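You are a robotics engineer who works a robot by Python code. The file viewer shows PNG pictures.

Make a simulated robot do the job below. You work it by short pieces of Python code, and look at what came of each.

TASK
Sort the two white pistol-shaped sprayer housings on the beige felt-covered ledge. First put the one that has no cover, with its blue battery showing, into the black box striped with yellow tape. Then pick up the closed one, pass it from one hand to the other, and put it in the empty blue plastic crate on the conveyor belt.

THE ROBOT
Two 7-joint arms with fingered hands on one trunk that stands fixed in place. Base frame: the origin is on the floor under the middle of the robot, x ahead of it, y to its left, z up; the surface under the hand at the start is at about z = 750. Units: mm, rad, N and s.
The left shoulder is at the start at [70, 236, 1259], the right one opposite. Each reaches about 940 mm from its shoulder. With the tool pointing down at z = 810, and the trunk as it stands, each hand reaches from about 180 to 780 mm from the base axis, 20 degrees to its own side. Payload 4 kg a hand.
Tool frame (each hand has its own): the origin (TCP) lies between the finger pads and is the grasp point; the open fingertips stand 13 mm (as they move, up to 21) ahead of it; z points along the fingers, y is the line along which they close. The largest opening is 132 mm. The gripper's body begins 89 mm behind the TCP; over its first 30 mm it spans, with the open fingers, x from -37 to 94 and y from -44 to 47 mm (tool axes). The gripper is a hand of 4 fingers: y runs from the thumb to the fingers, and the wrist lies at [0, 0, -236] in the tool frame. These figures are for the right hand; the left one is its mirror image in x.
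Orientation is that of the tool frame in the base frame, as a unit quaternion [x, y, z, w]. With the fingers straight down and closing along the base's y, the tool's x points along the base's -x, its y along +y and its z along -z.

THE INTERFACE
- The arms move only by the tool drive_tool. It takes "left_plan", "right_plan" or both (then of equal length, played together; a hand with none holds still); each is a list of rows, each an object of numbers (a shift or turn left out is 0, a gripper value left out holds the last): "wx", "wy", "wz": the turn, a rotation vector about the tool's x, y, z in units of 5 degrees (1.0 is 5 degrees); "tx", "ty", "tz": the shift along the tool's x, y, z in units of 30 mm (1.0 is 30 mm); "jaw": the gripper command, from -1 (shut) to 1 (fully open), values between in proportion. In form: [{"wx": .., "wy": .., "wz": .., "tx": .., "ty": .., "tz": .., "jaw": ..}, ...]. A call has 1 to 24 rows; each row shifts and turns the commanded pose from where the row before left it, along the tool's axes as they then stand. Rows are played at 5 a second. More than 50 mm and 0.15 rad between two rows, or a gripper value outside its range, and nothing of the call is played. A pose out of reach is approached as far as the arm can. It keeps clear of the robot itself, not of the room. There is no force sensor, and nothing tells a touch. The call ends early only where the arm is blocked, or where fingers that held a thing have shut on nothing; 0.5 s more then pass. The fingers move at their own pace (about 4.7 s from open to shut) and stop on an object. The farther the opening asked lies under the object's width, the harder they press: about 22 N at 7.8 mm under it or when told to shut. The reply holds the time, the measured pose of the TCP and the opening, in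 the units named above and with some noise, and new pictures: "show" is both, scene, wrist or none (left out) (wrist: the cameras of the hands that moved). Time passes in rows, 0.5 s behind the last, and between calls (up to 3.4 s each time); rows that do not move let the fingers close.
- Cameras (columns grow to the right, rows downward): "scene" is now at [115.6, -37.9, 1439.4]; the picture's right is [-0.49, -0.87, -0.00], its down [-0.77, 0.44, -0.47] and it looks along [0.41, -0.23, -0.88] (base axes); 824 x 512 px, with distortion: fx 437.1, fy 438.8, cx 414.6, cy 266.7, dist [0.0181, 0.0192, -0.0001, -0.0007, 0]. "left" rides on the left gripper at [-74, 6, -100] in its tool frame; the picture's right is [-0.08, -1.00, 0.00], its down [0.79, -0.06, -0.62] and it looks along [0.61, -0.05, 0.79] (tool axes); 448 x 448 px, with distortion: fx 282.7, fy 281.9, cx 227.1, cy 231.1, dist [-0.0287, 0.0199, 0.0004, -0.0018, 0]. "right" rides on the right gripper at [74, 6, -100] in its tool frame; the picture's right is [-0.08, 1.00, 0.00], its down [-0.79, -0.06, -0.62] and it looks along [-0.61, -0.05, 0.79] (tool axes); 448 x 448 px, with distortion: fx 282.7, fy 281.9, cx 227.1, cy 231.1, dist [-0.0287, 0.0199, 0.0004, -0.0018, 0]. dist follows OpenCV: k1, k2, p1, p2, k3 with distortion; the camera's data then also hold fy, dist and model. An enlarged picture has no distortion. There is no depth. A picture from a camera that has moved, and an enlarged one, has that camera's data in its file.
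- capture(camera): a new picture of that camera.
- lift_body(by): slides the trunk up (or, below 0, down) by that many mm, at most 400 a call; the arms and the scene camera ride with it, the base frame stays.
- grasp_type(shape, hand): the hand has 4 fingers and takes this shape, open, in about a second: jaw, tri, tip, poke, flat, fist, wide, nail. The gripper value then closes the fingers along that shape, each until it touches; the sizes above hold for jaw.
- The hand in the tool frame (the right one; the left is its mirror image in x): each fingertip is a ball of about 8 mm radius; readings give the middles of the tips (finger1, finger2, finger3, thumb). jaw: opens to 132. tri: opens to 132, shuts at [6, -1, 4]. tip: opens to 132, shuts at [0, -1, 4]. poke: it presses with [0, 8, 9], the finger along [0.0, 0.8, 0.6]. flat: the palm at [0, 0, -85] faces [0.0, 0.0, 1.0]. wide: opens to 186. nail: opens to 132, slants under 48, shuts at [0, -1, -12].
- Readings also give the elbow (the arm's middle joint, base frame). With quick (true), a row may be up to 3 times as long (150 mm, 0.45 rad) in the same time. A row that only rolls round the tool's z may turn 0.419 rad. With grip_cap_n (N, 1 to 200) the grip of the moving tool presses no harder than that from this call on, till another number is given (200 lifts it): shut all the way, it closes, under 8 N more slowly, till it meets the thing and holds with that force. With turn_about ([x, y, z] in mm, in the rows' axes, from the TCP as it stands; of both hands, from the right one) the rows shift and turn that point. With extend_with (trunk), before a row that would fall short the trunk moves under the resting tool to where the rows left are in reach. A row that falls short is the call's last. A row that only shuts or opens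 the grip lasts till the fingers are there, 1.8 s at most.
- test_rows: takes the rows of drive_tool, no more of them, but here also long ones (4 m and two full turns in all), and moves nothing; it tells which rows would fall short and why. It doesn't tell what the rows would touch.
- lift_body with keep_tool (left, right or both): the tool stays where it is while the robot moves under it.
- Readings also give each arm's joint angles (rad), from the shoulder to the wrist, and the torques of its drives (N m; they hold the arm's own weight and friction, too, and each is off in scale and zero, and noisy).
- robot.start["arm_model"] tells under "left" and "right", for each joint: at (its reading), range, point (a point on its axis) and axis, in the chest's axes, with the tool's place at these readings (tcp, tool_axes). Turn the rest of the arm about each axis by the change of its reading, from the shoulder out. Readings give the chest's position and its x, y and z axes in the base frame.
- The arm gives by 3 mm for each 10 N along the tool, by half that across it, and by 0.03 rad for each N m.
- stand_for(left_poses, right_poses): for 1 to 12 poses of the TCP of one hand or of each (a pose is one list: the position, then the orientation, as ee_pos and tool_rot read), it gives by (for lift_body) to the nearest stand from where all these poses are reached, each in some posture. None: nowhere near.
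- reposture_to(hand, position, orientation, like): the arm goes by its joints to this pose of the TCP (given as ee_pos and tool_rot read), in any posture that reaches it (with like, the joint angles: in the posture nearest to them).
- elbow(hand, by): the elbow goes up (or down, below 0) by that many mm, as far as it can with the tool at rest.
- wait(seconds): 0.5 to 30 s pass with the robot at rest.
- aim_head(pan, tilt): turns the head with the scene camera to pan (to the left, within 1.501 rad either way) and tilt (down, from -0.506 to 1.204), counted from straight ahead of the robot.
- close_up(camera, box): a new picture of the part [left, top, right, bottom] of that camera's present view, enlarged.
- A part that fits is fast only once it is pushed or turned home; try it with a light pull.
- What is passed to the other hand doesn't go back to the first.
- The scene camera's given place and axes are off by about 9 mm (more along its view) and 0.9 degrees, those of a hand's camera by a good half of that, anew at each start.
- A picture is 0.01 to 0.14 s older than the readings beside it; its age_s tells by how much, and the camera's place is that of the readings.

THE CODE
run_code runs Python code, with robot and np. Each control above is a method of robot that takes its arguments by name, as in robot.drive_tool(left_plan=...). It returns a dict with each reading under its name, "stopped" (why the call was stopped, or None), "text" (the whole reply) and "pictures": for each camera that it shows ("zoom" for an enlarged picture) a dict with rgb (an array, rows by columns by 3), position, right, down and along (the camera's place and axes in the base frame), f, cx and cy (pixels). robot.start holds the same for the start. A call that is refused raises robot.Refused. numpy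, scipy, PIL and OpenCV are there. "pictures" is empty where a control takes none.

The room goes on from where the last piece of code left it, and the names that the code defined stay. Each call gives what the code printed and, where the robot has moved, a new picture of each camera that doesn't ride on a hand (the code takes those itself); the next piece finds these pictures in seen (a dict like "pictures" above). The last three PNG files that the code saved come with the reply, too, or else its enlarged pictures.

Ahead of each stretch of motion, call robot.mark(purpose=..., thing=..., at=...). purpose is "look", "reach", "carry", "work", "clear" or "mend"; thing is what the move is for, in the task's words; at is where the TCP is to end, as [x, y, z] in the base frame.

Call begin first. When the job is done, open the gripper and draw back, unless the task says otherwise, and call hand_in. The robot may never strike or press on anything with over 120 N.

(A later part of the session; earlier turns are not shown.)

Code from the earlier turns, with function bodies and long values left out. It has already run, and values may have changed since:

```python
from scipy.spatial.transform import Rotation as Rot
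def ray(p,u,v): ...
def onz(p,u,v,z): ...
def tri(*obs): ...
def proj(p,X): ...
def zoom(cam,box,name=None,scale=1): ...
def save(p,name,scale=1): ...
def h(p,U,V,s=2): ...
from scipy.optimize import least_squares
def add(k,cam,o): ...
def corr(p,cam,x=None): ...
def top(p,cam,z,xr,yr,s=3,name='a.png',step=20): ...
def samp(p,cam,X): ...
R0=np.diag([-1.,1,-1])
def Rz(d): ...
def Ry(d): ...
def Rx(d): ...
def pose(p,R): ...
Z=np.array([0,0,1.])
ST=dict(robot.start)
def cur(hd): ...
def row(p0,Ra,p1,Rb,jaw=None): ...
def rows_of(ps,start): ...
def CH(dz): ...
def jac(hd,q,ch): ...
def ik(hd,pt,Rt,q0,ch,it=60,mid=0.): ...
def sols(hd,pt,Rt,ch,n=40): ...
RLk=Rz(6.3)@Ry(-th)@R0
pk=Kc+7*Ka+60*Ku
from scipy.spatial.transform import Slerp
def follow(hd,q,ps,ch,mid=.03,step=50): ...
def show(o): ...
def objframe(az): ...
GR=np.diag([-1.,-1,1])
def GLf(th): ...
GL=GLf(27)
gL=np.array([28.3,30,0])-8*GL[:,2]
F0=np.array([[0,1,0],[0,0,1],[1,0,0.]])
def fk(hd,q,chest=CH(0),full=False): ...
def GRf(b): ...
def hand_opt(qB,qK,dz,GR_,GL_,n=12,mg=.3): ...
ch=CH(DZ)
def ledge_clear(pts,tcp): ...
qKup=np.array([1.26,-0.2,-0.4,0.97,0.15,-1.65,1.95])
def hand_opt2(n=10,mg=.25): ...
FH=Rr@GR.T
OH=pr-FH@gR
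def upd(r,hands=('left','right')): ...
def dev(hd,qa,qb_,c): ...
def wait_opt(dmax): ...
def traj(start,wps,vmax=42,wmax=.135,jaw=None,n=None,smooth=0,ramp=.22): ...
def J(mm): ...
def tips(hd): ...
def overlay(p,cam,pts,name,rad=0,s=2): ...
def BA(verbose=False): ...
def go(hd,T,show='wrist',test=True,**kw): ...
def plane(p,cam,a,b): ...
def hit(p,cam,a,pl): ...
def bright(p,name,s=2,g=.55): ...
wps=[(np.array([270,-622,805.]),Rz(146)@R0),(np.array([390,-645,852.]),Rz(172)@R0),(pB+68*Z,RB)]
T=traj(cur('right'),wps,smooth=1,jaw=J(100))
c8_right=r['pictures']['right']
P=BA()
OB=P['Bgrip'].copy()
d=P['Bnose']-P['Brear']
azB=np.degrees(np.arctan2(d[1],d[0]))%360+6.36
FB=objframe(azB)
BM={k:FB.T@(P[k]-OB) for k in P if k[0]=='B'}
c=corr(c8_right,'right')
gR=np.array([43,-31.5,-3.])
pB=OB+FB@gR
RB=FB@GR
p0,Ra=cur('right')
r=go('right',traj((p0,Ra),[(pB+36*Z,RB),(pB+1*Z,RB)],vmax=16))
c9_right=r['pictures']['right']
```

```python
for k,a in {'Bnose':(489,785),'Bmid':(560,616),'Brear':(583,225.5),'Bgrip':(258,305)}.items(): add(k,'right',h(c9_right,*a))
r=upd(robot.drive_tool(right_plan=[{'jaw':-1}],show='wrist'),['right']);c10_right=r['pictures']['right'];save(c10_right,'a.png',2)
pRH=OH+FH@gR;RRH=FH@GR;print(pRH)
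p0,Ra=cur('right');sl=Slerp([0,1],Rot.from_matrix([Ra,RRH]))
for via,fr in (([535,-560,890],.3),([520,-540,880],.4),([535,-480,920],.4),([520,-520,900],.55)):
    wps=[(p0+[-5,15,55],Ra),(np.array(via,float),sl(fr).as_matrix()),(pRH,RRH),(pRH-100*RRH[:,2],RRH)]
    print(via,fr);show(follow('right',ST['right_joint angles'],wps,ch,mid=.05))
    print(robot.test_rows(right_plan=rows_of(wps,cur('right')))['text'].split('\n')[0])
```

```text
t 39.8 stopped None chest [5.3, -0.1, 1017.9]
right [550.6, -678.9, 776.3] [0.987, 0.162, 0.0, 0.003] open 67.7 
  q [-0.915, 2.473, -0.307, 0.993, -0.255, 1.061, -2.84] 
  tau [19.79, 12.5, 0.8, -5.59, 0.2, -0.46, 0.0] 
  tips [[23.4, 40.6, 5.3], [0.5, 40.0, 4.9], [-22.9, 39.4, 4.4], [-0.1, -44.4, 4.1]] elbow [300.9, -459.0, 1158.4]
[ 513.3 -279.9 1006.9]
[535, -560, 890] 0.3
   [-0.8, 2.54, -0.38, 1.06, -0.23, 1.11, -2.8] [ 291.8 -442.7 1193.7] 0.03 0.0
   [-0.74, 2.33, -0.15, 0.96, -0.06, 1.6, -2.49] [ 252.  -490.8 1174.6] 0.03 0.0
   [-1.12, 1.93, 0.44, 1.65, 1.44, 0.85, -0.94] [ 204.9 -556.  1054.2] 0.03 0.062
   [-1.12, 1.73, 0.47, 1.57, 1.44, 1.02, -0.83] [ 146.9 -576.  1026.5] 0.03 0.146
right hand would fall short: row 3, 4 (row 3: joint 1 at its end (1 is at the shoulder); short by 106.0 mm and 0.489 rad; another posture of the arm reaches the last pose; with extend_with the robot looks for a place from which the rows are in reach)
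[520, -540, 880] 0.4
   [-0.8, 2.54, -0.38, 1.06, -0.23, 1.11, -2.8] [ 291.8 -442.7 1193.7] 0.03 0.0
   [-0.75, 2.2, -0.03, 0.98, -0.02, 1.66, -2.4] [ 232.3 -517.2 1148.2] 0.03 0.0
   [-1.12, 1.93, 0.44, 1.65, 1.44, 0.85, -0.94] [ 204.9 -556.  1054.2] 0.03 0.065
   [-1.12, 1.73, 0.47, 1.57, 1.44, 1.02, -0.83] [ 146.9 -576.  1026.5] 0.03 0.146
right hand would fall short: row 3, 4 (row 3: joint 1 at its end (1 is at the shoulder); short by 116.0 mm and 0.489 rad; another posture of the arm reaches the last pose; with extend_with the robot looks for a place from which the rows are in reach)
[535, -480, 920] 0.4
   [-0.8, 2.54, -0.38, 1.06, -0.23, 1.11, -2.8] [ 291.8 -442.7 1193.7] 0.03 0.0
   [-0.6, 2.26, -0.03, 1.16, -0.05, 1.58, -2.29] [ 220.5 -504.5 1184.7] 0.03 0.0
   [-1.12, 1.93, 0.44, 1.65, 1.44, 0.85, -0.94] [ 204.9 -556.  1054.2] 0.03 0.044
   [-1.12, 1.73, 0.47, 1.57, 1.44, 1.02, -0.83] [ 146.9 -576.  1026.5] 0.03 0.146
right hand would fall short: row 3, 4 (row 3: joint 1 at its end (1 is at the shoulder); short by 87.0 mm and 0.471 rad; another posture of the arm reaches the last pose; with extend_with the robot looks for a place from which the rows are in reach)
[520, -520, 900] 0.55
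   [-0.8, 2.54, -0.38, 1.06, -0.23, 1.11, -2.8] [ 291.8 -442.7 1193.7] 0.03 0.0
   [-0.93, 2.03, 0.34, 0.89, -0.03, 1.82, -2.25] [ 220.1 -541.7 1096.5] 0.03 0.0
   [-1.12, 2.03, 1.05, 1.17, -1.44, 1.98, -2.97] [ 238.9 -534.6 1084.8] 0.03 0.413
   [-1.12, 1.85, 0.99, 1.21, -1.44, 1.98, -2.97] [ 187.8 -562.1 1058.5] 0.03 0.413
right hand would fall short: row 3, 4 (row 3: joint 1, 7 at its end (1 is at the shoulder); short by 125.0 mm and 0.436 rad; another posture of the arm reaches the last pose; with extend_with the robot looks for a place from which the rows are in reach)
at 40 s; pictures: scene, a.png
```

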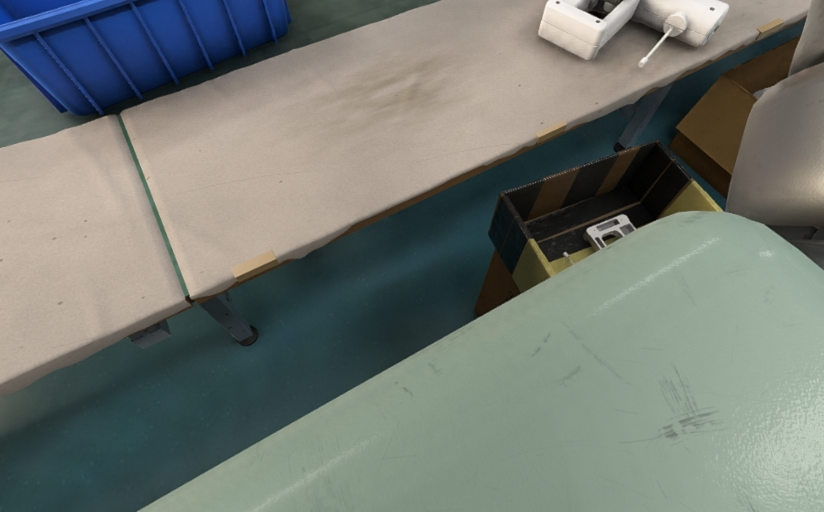

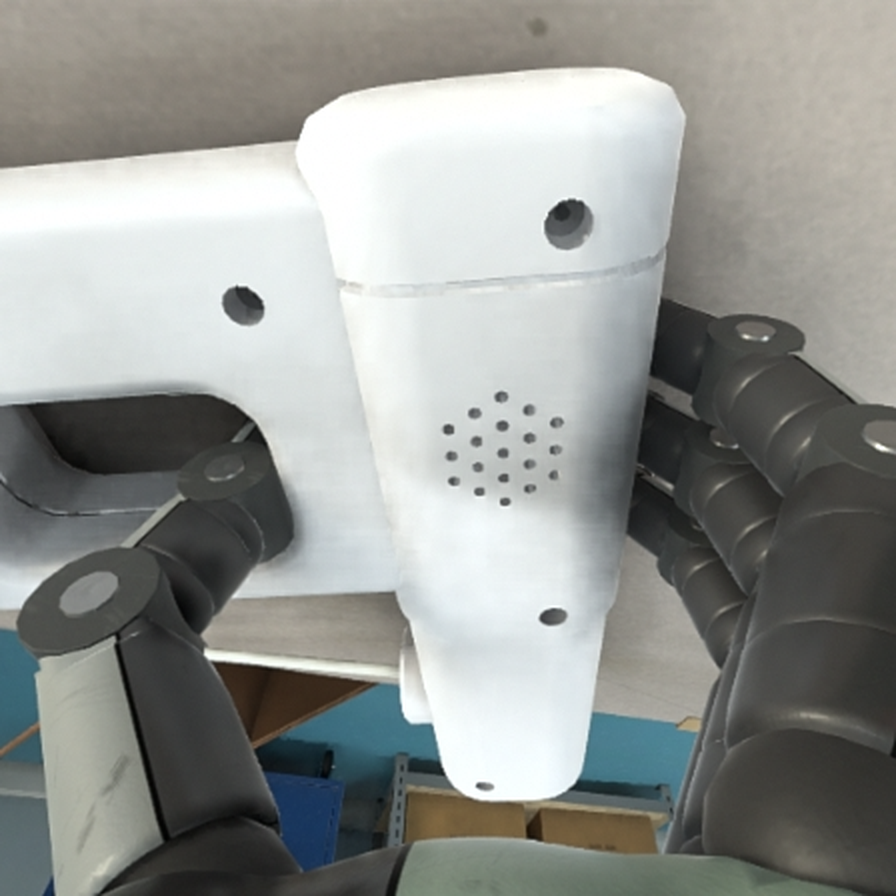

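```python
def ok(**kw):
    t=robot.test_rows(**kw)['text'].split('\n')[0];return 'OK' if 'every row' in t else t[:150]
pKup,RKup=fk('left',qKup,ch)
for O_,yaw,tilt,roll in (([540,-290,1040],-8,20,-90),([520,-290,1030],-8,12,-90),([520,-280,1040],-8,5,-90),([500,-280,1040],-5,5,-90),([500,-280,1050],-5,0,-90),([530,-290,1040],-12,10,-90)):
    O_=np.array(O_,float);F=Rz(yaw)@Rx(tilt)@Ry(roll)@F0
    pR_,RR_=O_+F@gR,F@GR;pL_,RL_=O_+F@gL,F@GL;sl=Slerp([0,1],Rot.from_matrix([Ra,RR_]))
    print(O_,yaw,tilt,roll)
    for via,fr in (([490,-540,880],.3),([470,-440,890],.5)):
        wps=[(p0+[-8,15,55],Ra),(np.array(via,float),sl(fr).as_matrix()),(pR_,RR_),(pR_-100*RR_[:,2],RR_)]
        show(follow('right',ST['right_joint angles'],wps,ch,mid=.05)[2:]);print('   R',ok(right_plan=rows_of(wps,cur('right'))))
    wl=[(pL_-90*RL_[:,2],RL_),(pL_,RL_)]
    o=follow('left',ST['left_joint angles'],wl,ch,mid=.05);show(o[1:])
    wl+=[fk('left',o[-1][0]*(1-a)+np.array([1.28,-0.18,-0.31,0.94,-0.38,-1.64,2.4])*a,ch) for a in np.linspace(0,1,7)[1:]]+[(pk+778*Z,RLk)]
    print('   L',ok(left_plan=rows_of(wl,cur('left'))))
```

```text
[ 540. -290. 1040.] -8 20 -90
   [-1.12, 1.89, 0.48, 1.68, 1.38, 0.91, -0.93] [ 193.7 -560.9 1049.3] 0.03 0.0
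   [-1.12, 1.71, 0.49, 1.58, 1.44, 1.07, -0.79] [ 140.9 -577.3 1024. ] 0.03 0.115
   R right hand would fall short: row 4 (row 4: joint 1, 5 at its end (1 is at the shoulder); short by 77.0 mm and 0.0 rad; another posture of the arm reac
   [-1.12, 1.89, 0.48, 1.68, 1.38, 0.91, -0.93] [ 193.7 -560.9 1049.3] 0.03 0.0
   [-1.12, 1.71, 0.49, 1.58, 1.44, 1.07, -0.79] [ 140.9 -577.3 1024. ] 0.03 0.115
   R right hand would fall short: row 4 (row 4: joint 1, 5 at its end (1 is at the shoulder); short by 77.0 mm and 0.0 rad; another posture of the arm reac
   [1.15, 0.03, -0.82, 1.46, -0.71, 0.29, 2.66] [397.3 221.6 896. ] 0.28 0.0
   L OK
[ 520. -290. 1030.] -8 12 -90
   [-0.11, 1.3, 0.15, 1.87, -0.15, 1.16, -1.71] [  92.4 -571.6  929.2] 0.03 0.0
   [-0.34, 1.32, 0.35, 1.65, -0.15, 1.44, -1.73] [  74.3 -575.3  941.1] 0.03 0.0
   R OK
   [-0.12, 1.3, 0.15, 1.87, -0.14, 1.16, -1.7] [  92.2 -572.   930.6] 0.03 0.0
   [-0.35, 1.33, 0.35, 1.65, -0.14, 1.44, -1.72] [  74.1 -575.4  941.5] 0.03 0.0
   R OK
   [0.99, 0.02, -0.81, 1.55, -0.62, 0.29, 2.59] [375.  219.9 848.4] 0.32 0.0
   L OK
[ 520. -280. 1040.] -8 5 -90
   [0.1, 1.21, 0.22, 1.86, -0.71, 1.08, -1.95] [ 113.7 -563.1  908. ] 0.03 0.0
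   [-0.19, 1.37, 0.41, 1.63, -0.75, 1.38, -2.11] [  89.  -578.6  959.4] 0.03 0.0
   R OK
   [0.47, 1.6, -0.64, 1.89, 0.32, 1.13, -1.45] [  97.7 -583.4 1024.6] 0.03 0.0
   [0.49, 1.6, -0.8, 1.62, 0.86, 1.37, -1.02] [  95.9 -583.5 1021.4] 0.03 0.0
   R OK
   [0.92, 0.01, -0.77, 1.56, -0.57, 0.35, 2.56] [361.4 216.8 826.3] 0.34 0.0
   L OK
[ 500. -280. 1040.] -5 5 -90
   [0.15, 1.13, 0.29, 1.85, -0.97, 1.1, -2.07] [ 122.8 -553.6  886.6] 0.03 0.0
   [-0.12, 1.39, 0.36, 1.6, -0.92, 1.45, -2.26] [  94.3 -579.6  967.4] 0.03 0.0
   R OK
   [0.57, 1.63, -0.78, 1.9, 0.39, 1.18, -1.4] [  91.4 -583.6 1031.1] 0.03 0.0
   [0.63, 1.57, -0.94, 1.59, 1.02, 1.44, -0.86] [ 100.9 -583.  1012. ] 0.03 0.0
   R OK
   [0.86, 0.03, -0.79, 1.68, -0.51, 0.24, 2.56] [350.9 221.7 811. ] 0.3 0.0
   L OK
[ 500. -280. 1050.] -5 0 -90
   [0.57, 1.66, -0.68, 1.91, 0.23, 1.2, -1.46] [  85.3 -583.3 1044.4] 0.03 0.0
   [0.72, 1.65, -0.92, 1.63, 0.69, 1.47, -1.07] [  83.7 -583.8 1035.6] 0.03 0.0
   R OK
   [0.71, 1.65, -0.8, 1.91, 0.18, 1.2, -1.49] [  84.5 -583.6 1039.3] 0.03 0.0
   [0.83, 1.65, -1.02, 1.64, 0.63, 1.47, -1.12] [  81.1 -584.  1034.3] 0.03 0.0
   R OK
   [0.82, -0.0, -0.78, 1.67, -0.47, 0.28, 2.52] [341.7 211.6 800.1] 0.32 0.0
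   L OK
[ 530. -290. 1040.] -12 10 -90
   [-0.13, 1.29, 0.24, 1.9, -0.24, 1.07, -1.73] [  90.  -571.4  927.7] 0.03 0.0
   [-0.43, 1.3, 0.53, 1.7, -0.34, 1.34, -1.83] [  64.1 -574.9  939.6] 0.03 0.0
   R OK
   [0.51, 1.59, -0.76, 1.89, 0.48, 1.05, -1.39] [  99.2 -583.3 1017.7] 0.03 0.0
   [0.48, 1.59, -0.89, 1.62, 1.03, 1.27, -0.97] [  97.1 -583.4 1014.5] 0.03 0.0
   R OK
   [1.03, -0.01, -0.79, 1.43, -0.66, 0.43, 2.58] [381.6 210.6 861.8] 0.36 0.0
   L OK
at 40 s; pictures: scene
```

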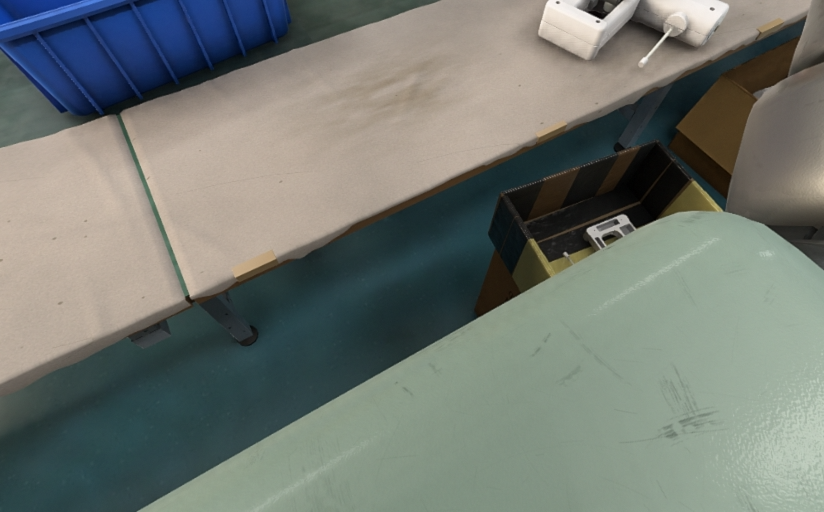

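```python
OH=np.array([530,-290,1040.]);FH=Rz(-12)@Rx(10)@Ry(-90)@F0
pRH,RRH=OH+FH@gR,FH@GR
robot.mark(purpose='carry',thing='closed sprayer housing, to the other hand',at=pRH.tolist())
p0,Ra=cur('right')
r=go('right',traj((p0,Ra),[(p0+25*Z,Ra),(p0+[-8,15,55],Ra)],vmax=16,smooth=1))
```

```text
t 41.4 stopped None chest [5.3, 0.0, 1017.9]
right [543.2, -665.8, 833.7] [0.987, 0.162, -0.002, 0.001] open 67.6 
  q [-0.78, 2.536, -0.379, 1.065, -0.274, 1.117, -2.84] 
  tau [18.84, 12.84, 0.92, -6.08, 0.35, -0.25, 0.04] 
  tips [[23.4, 40.6, 5.3], [0.5, 40.0, 4.9], [-22.9, 39.4, 4.4], [-0.1, -44.4, 4.1]] elbow [286.8, -441.2, 1195.5]
rows 5 err [ 0.6 -1.9  2.4]
at 41 s; pictures: scene, a.png
```

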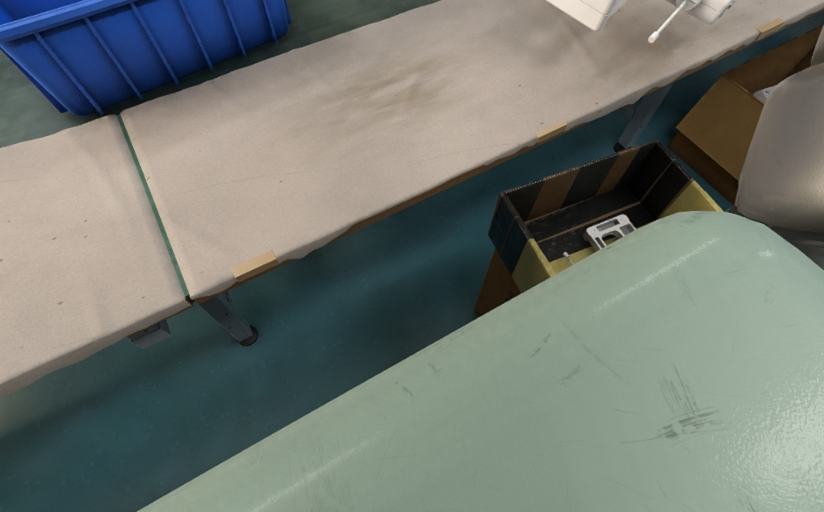

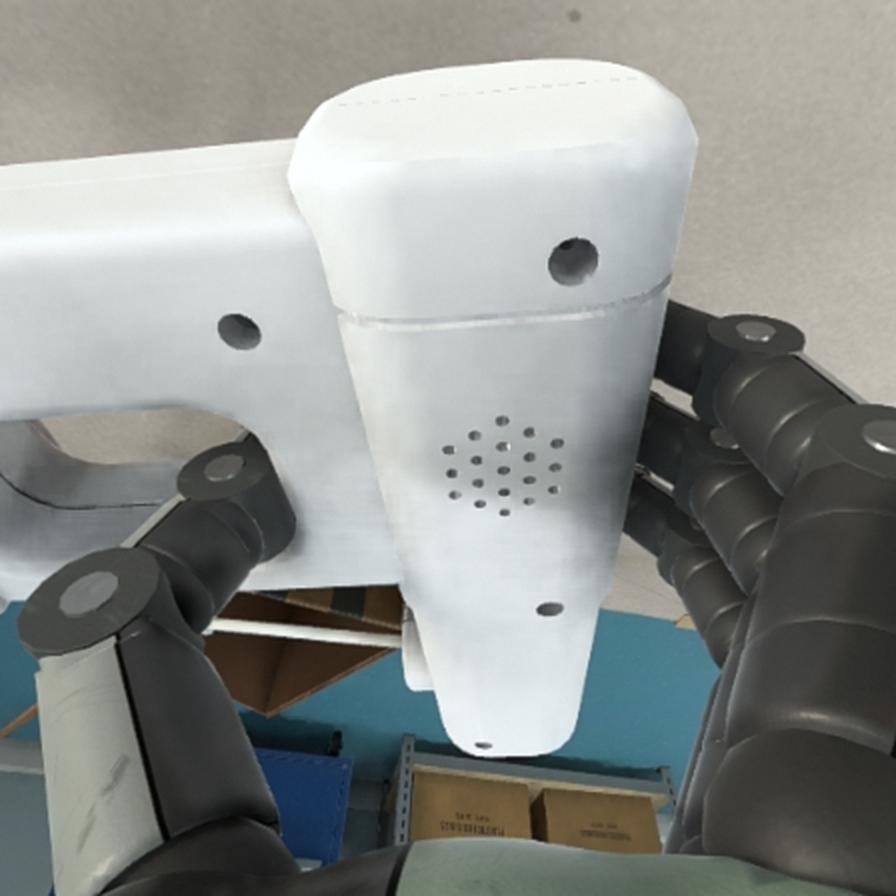

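```python
c11_right=r['pictures']['right']
P=BA()
OB=P['Bgrip'].copy();OB[2]=(np.mean([P[k][2] for k in('Bnose','Bmid','Brear','Bfoot_r','Bfoot_f')])+748.5)/2
d=P['Bnose']-P['Brear'];azB=np.degrees(np.arctan2(d[1],d[0]))%360+6.36;FB=objframe(azB)
BM={k:FB.T@(P[k]-OB) for k in P if k[0]=='B'};print(BM)
def fitpose(obs,O0,F0_):
    def f(x):
        F=Rot.from_rotvec(x[:3]).as_matrix()@F0_;O=O0+x[3:];out=[]
        for cam,o,m in obs:
            a,d=ray(corr(o[0],cam),*o[1:]);v=O+F@m-a;out+=list(np.cross(v,d))
        return out
    s=least_squares(f,np.zeros(6),x_scale=[.01]*3+[1]*3);print('rms',np.sqrt(np.mean(s.fun**2)*3).round(2))
    return O0+s.x[3:],Rot.from_rotvec(s.x[:3]).as_matrix()@F0_
def inhand(hd,O,F,G):
    p,R=cur(hd);print('tcp in obj',F.T@(p-O),'turn',np.degrees(Rot.from_matrix(G.T@F.T@R).as_rotvec()),'tips',(tips(hd)-O)@F)
O,F=fitpose([('right',h(c11_right,*a),BM[k]) for k,a in {'Bnose':(484,745),'Bmid':(550,609),'Brear':(573.5,261.5),'Bgrip':(239.5,332)}.items()],OB+55*Z,FB)
inhand('right',O,F,GR)
r=robot.capture(camera='right');c12_right=r['pictures']['right'];save(c12_right,'a.png',2);print(r.get('time_s'))
zoom('scene',[520,0,760,150],'b.png',2)
save(robot.capture(camera='left')['pictures']['left'],'c.png',2)
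```

```text
scene [-0.1, 0.7, 0.11] [ 8.9  5.3 12.1]
left [-0.33, -0.18, 0.33] [-1.7 -0.9 -2.1]
right [0.25, -0.39, -0.62] [-1.3  0.5 -5.8]
ztable 748.1579436350285 cost 45.67508476659231 [('Ahole_nose', np.float64(1.4)), ('Kin3', np.float64(1.3)), ('Cr2', np.float64(1.2))]
{'Bnose': array([168. , -30.4, -25.6]), 'Bmid': array([ 76.1, -50.3, -26.7]), 'Brear': array([-10.2, -50.3, -26.3]), 'Bgrip': array([  0. ,   0. , -20.4]), 'Bfoot_r': array([ -3.7,  96.7, -26.1]), 'Bfoot_f': array([ 61.4,  96.6, -26.5]), 'Btip': array([138.4,  74.2,  11.3]), 'Btubebase': array([138.1,  -3.5,  -3. ])}
rms 0.05
tcp in obj [ 46.3 -33.3  -3.9] turn [-0.3 -6.8  0.6] tips [[ 24.1 -74.2   3.9]
 [ 46.8 -73.3   0.8]
 [ 70.  -72.5  -2.5]
 [ 46.4  11.1   0.4]]
None
at 41 s; pictures: a.png, b.png, c.png
```

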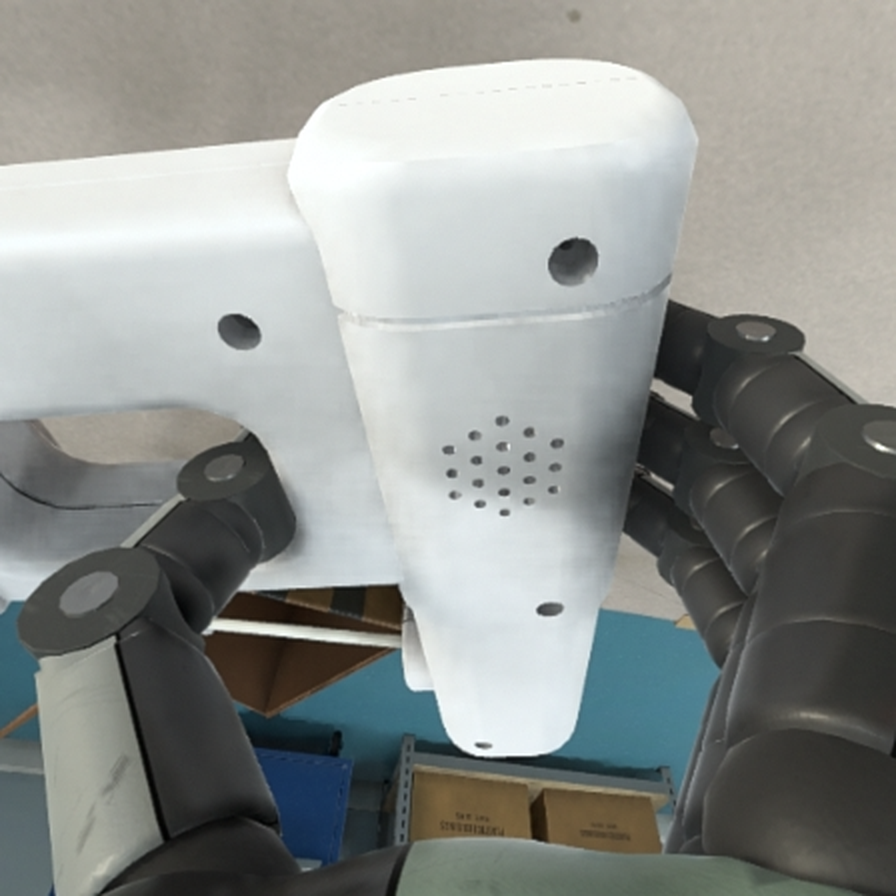

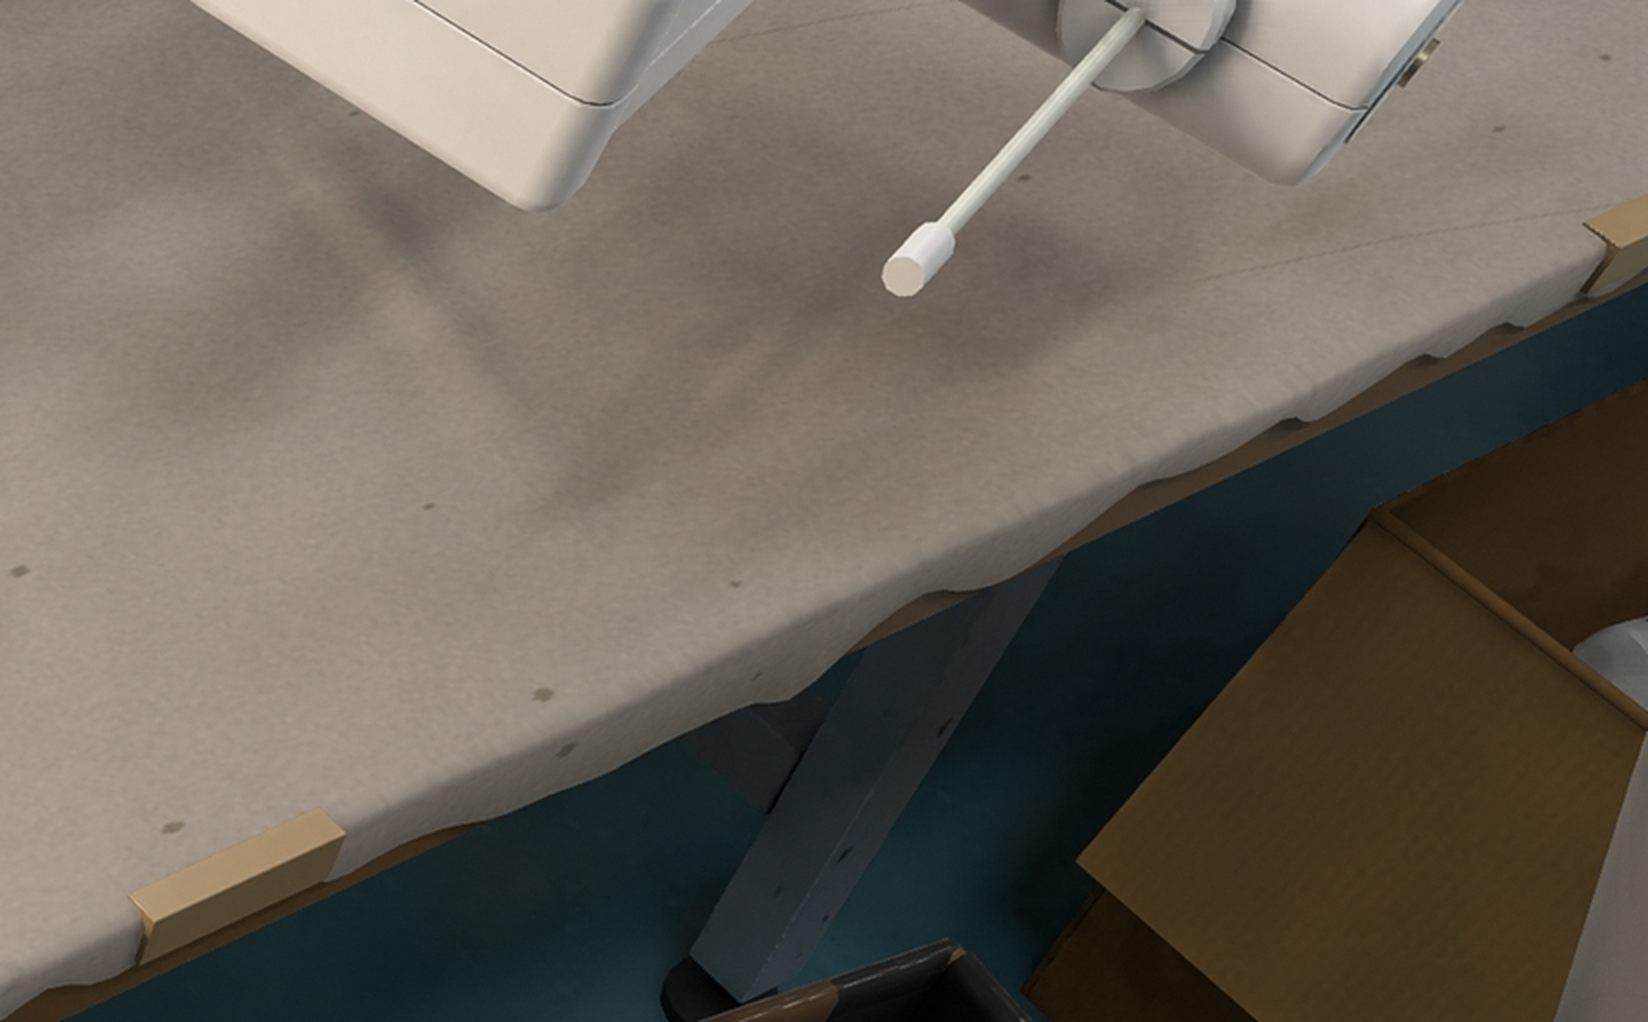

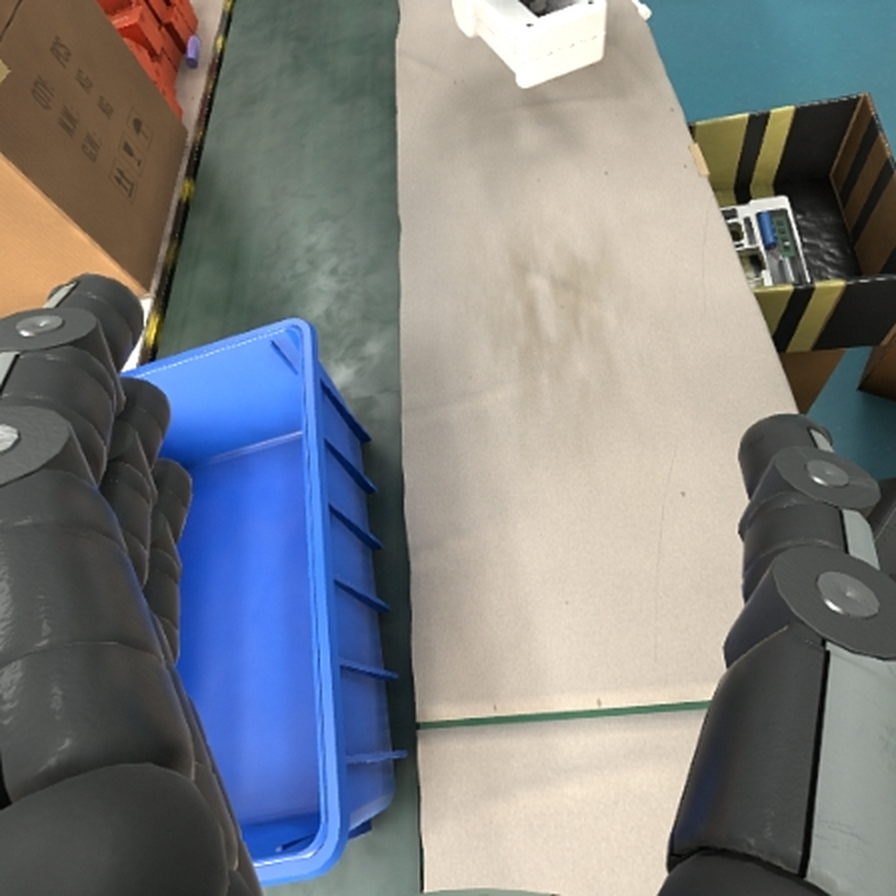

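```python
p,R=cur('right');GRa=F.T@R;gRa=F.T@(p-O)
robot.mark(purpose='look',thing='hand-over of the closed sprayer housing and the blue crate',at=p.tolist())
r=upd(robot.aim_head(pan=-0.32,tilt=0.42),['right'])
GL=Rz(-6)@GLf(24);gL=np.array([27.7,17.5,0])-4.5*GL[:,2]+1*GL[:,1]
print('left tips in obj',np.array([[-23,53,5],[0,53,5],[23,53,5],[0,-55,4]])@GL.T+gL)
OH=np.array([530,-290,1040.]);FH=Rz(-15)@Rx(8)@Ry(-90)@F0
pRH,RRH=OH+FH@gRa,FH@GRa;pLH,RLH=OH+FH@gL,FH@GL
p0,Ra=cur('right');sl=Slerp([0,1],Rot.from_matrix([Ra,RRH]))
TR=traj((p0,Ra),[(np.array([495,-545,880.]),sl(.3).as_matrix()),(pRH,RRH)],smooth=1,n=20)
TL=traj(cur('left'),[(pLH-100*RLH[:,2],RLH)],n=20,jaw=J(122))
print(ok(right_plan=rows_of(TR+[(pRH-100*RRH[:,2],RRH)],cur('right'))))
print(ok(right_plan=rows_of(TR+[TR[-1]],cur('right')),left_plan=rows_of(TL+[(pLH,RLH)],cur('left'))))
show(follow('right',ST['right_joint angles'],TR,ch)[3::4]);show(follow('left',ST['left_joint angles'],TL+[(pLH,RLH)],ch)[4::4])
save(robot.capture(camera='right')['pictures']['right'],'a.png',2)
```

```text
t 42.8 stopped None chest [5.2, 0.0, 1017.9]
right [543.1, -665.9, 833.5] [0.987, 0.162, -0.002, 0.001] open 67.6 
  q [-0.782, 2.536, -0.379, 1.065, -0.274, 1.117, -2.84] 
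  tau [19.29, 13.57, 1.19, -6.15, 0.31, -0.37, 0.06] 
  tips [[23.4, 40.6, 5.3], [0.5, 40.0, 4.9], [-22.9, 39.4, 4.4], [-0.1, -44.4, 4.1]] elbow [286.8, -441.2, 1195.5]
left tips in obj [[-23.8  44.2   8.9]
 [-26.   23.3  -0.5]
 [-28.2   2.5  -9.8]
 [ 81.4  11.7   0.5]]
OK
OK
   [-0.68, 2.51, -0.44, 1.15, -0.04, 1.25, -2.62] [ 264.7 -451.2 1214.5] 0.03 0.0
   [-0.48, 2.33, -0.33, 1.29, 0.12, 1.47, -2.29] [ 204.6 -493.6 1213.3] 0.03 0.0
   [-0.31, 2.03, -0.12, 1.46, 0.13, 1.51, -1.93] [ 146.5 -549.  1153.6] 0.03 0.0
   [-0.15, 1.65, 0.0, 1.73, 0.12, 1.3, -1.64] [ 106.2 -581.9 1042.7] 0.03 0.0
   [-0.07, 1.49, -0.02, 1.86, 0.15, 1.14, -1.54] [ 100.6 -581.7  988.5] 0.03 0.0
   [1.5, 0.62, -0.95, 1.5, -1.05, 0.62, 2.5] [ 369.4  416.4 1017. ] 0.29 0.0
   [1.34, 0.52, -0.87, 1.51, -0.94, 0.63, 2.53] [381.5 386.  966.5] 0.29 0.0
   [1.19, 0.37, -0.8, 1.47, -0.86, 0.65, 2.51] [387.6 340.1 915.8] 0.29 0.0
   [1.07, 0.21, -0.77, 1.39, -0.82, 0.69, 2.44] [385.3 285.5 875.7] 0.29 0.0
   [1.09, -0.03, -0.79, 1.3, -0.76, 0.56, 2.42] [388.6 201.2 878.4] 0.29 0.0
at 43 s; pictures: scene, a.png
```

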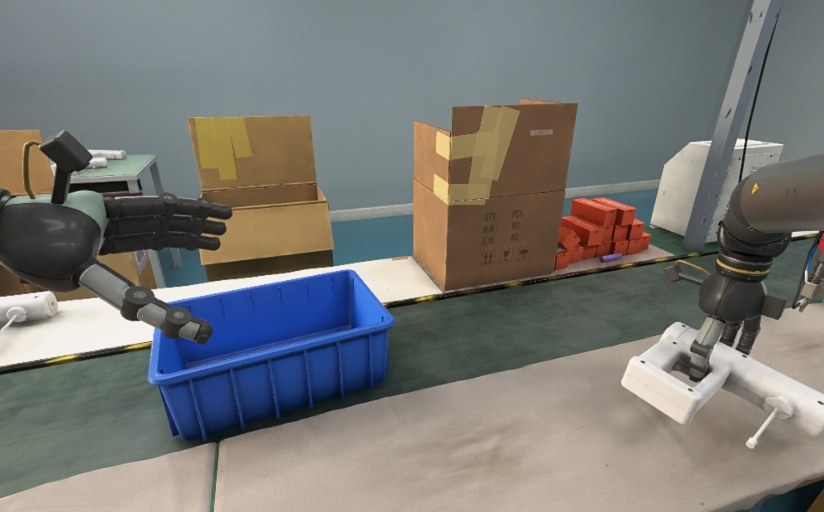

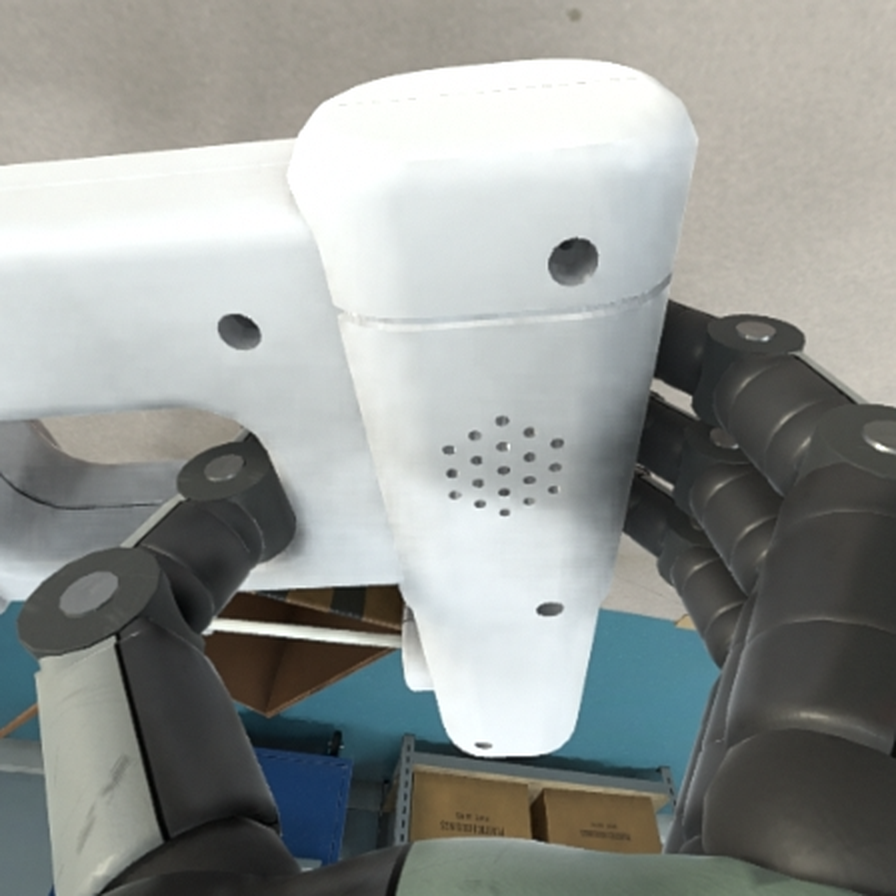

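```python
zH=zoom('scene',[620,200,824,460]);pH_,RH_=cur('right')
g=np.array([[x,0,z] for x in(-60,-40,0,40) for z in(0,-90,-120,-150,-180,-236)])@RH_.T+pH_
overlay(zH,'scene',g,'a.png')
zHL=zoom('scene',[0,120,240,360]);pl_,Rl_=cur('left')
overlay(zHL,'scene',np.array([[x,0,z] for x in(-60,-40,0,40,60) for z in(0,-90,-120,-150,-180)])@Rl_.T+pl_,'b.png')
zK2=zoom('scene',[130,255,410,450]);overlay(zK2,'scene',np.array([P[k] for k in P if k[0]=='K']),'c.png')
```

```text
at 43 s; pictures: a.png, b.png, c.png
```

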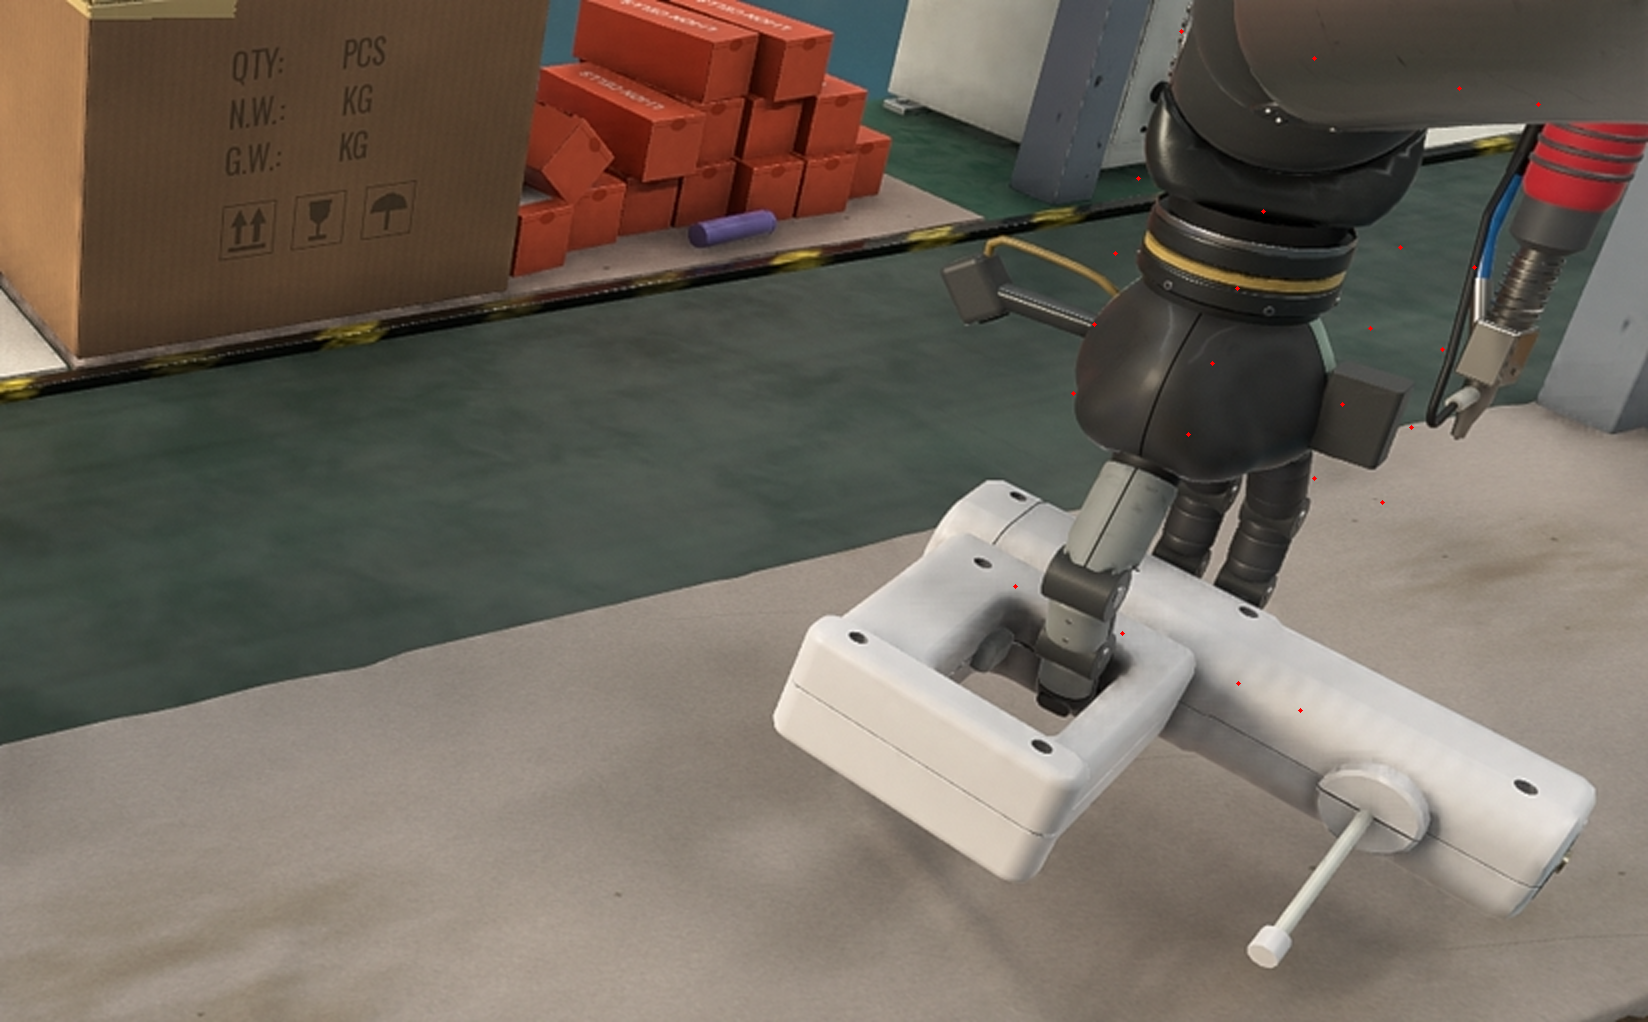

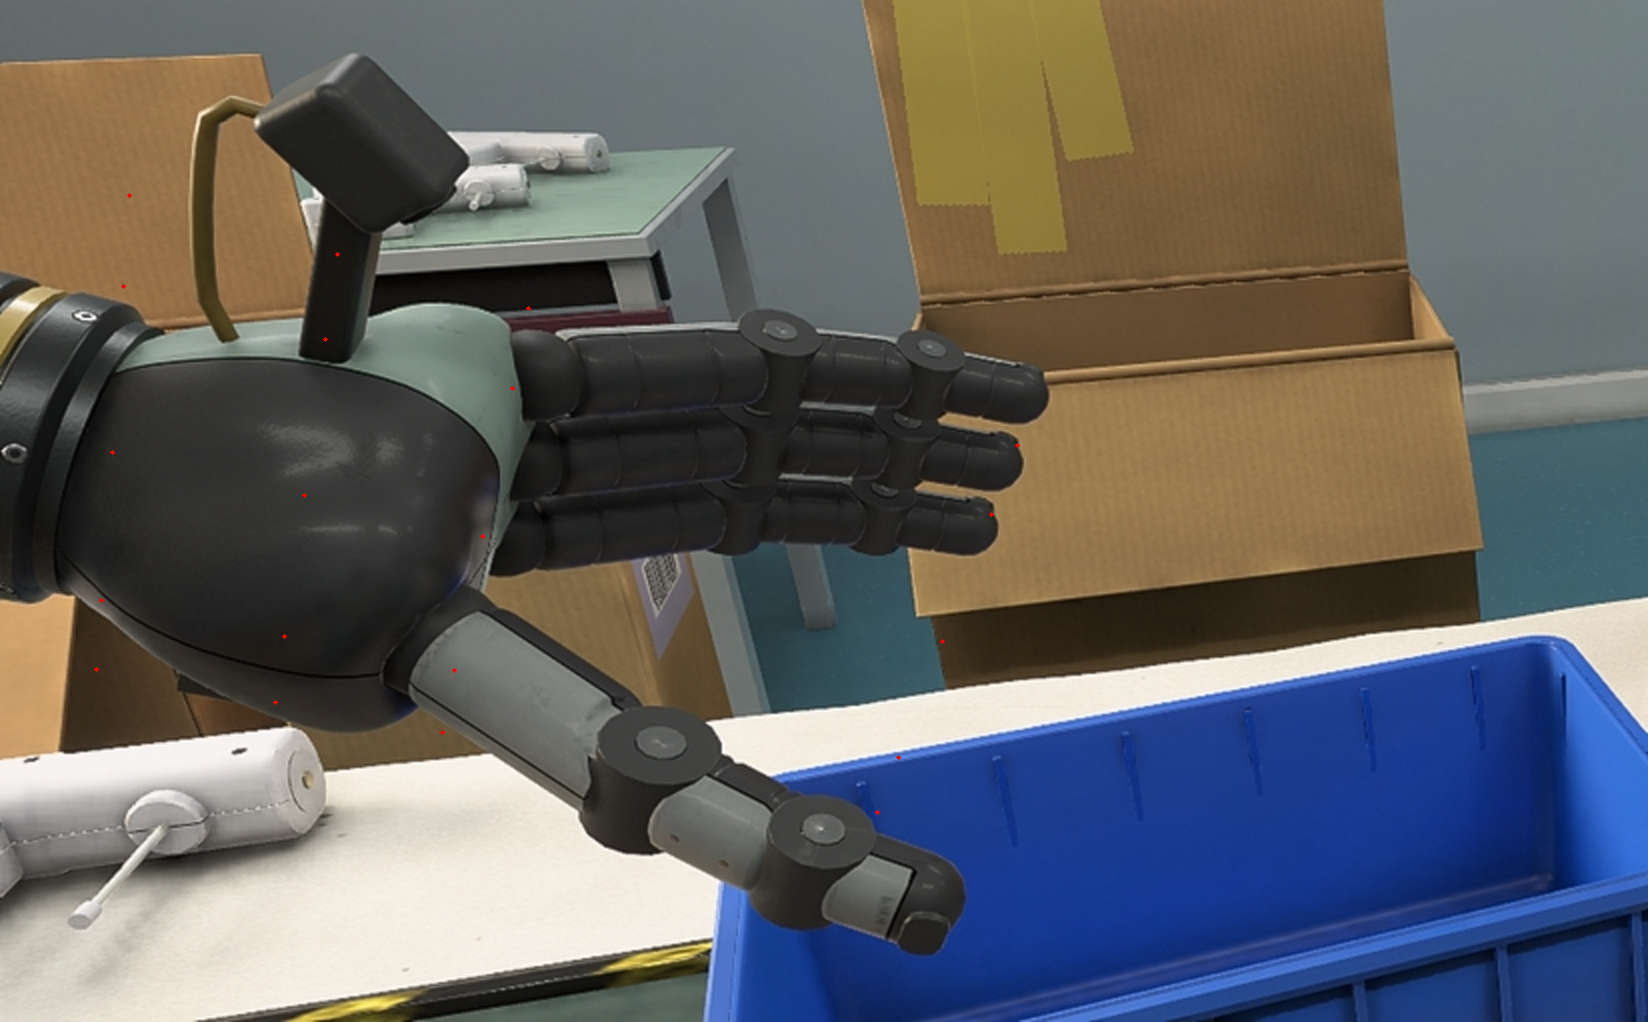

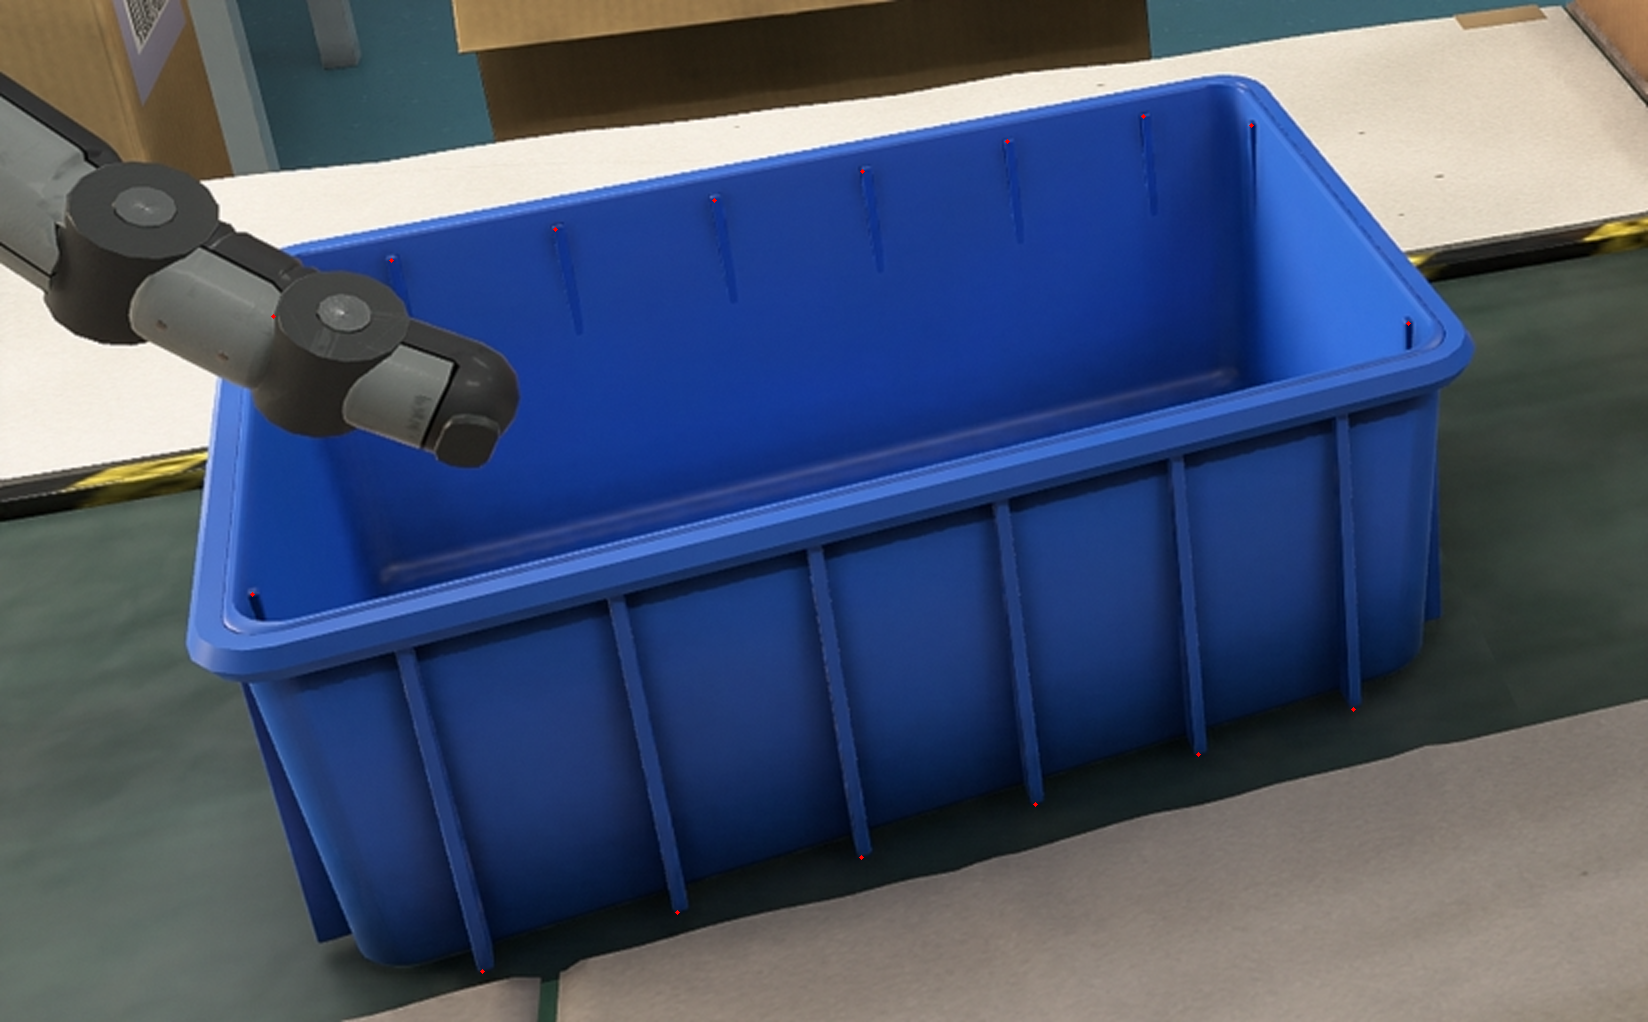

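```python
GL=Rz(-6)@GLf(24);gL=np.array([27.7,17.5,0])-4.5*GL[:,2]+1*GL[:,1]
robot.mark(purpose='carry',thing='closed sprayer housing, to the other hand',at=pRH.tolist())
r=upd(robot.drive_tool(right_plan=rows_of(TR,cur('right')),left_plan=rows_of(TL,cur('left')),show='wrist'))
c13_right=r['pictures']['right'];c13_left=r['pictures']['left'];save(c13_right,'a.png',2);save(c13_left,'b.png',2)
zH2=zoom('scene',[330,130,700,380],'c.png',2)
```

```text
t 47.8 stopped None chest [4.0, -2.5, 1017.8]
left [531.9, -190.2, 1026.7] [-0.506, -0.329, 0.619, -0.502] open 119.9 
  q [1.065, 0.192, -0.81, 1.386, -0.737, 0.735, 2.466] 
  tau [22.31, -1.82, 7.72, 4.57, 1.49, 0.52, 0.12] 
  tips [[-22.6, 69.4, 5.3], [0.3, 69.0, 5.2], [23.4, 69.1, 5.0], [0.3, -69.9, 3.9]] elbow [382.9, 279.1, 871.3]
right [484.0, -276.8, 1006.0] [-0.654, 0.044, -0.052, 0.753] open 67.6 
  q [-0.59, 1.606, 0.36, 1.864, 0.469, 1.121, -1.375] 
  tau [11.55, 14.53, 11.56, 3.01, 2.26, -0.59, -0.02] 
  tips [[22.5, 41.2, 5.8], [-0.2, 41.4, 4.6], [-23.0, 40.3, 4.8], [-0.1, -44.4, 4.1]] elbow [106.4, -579.2, 1023.0]
at 48 s; pictures: scene, a.png, b.png, c.png
```

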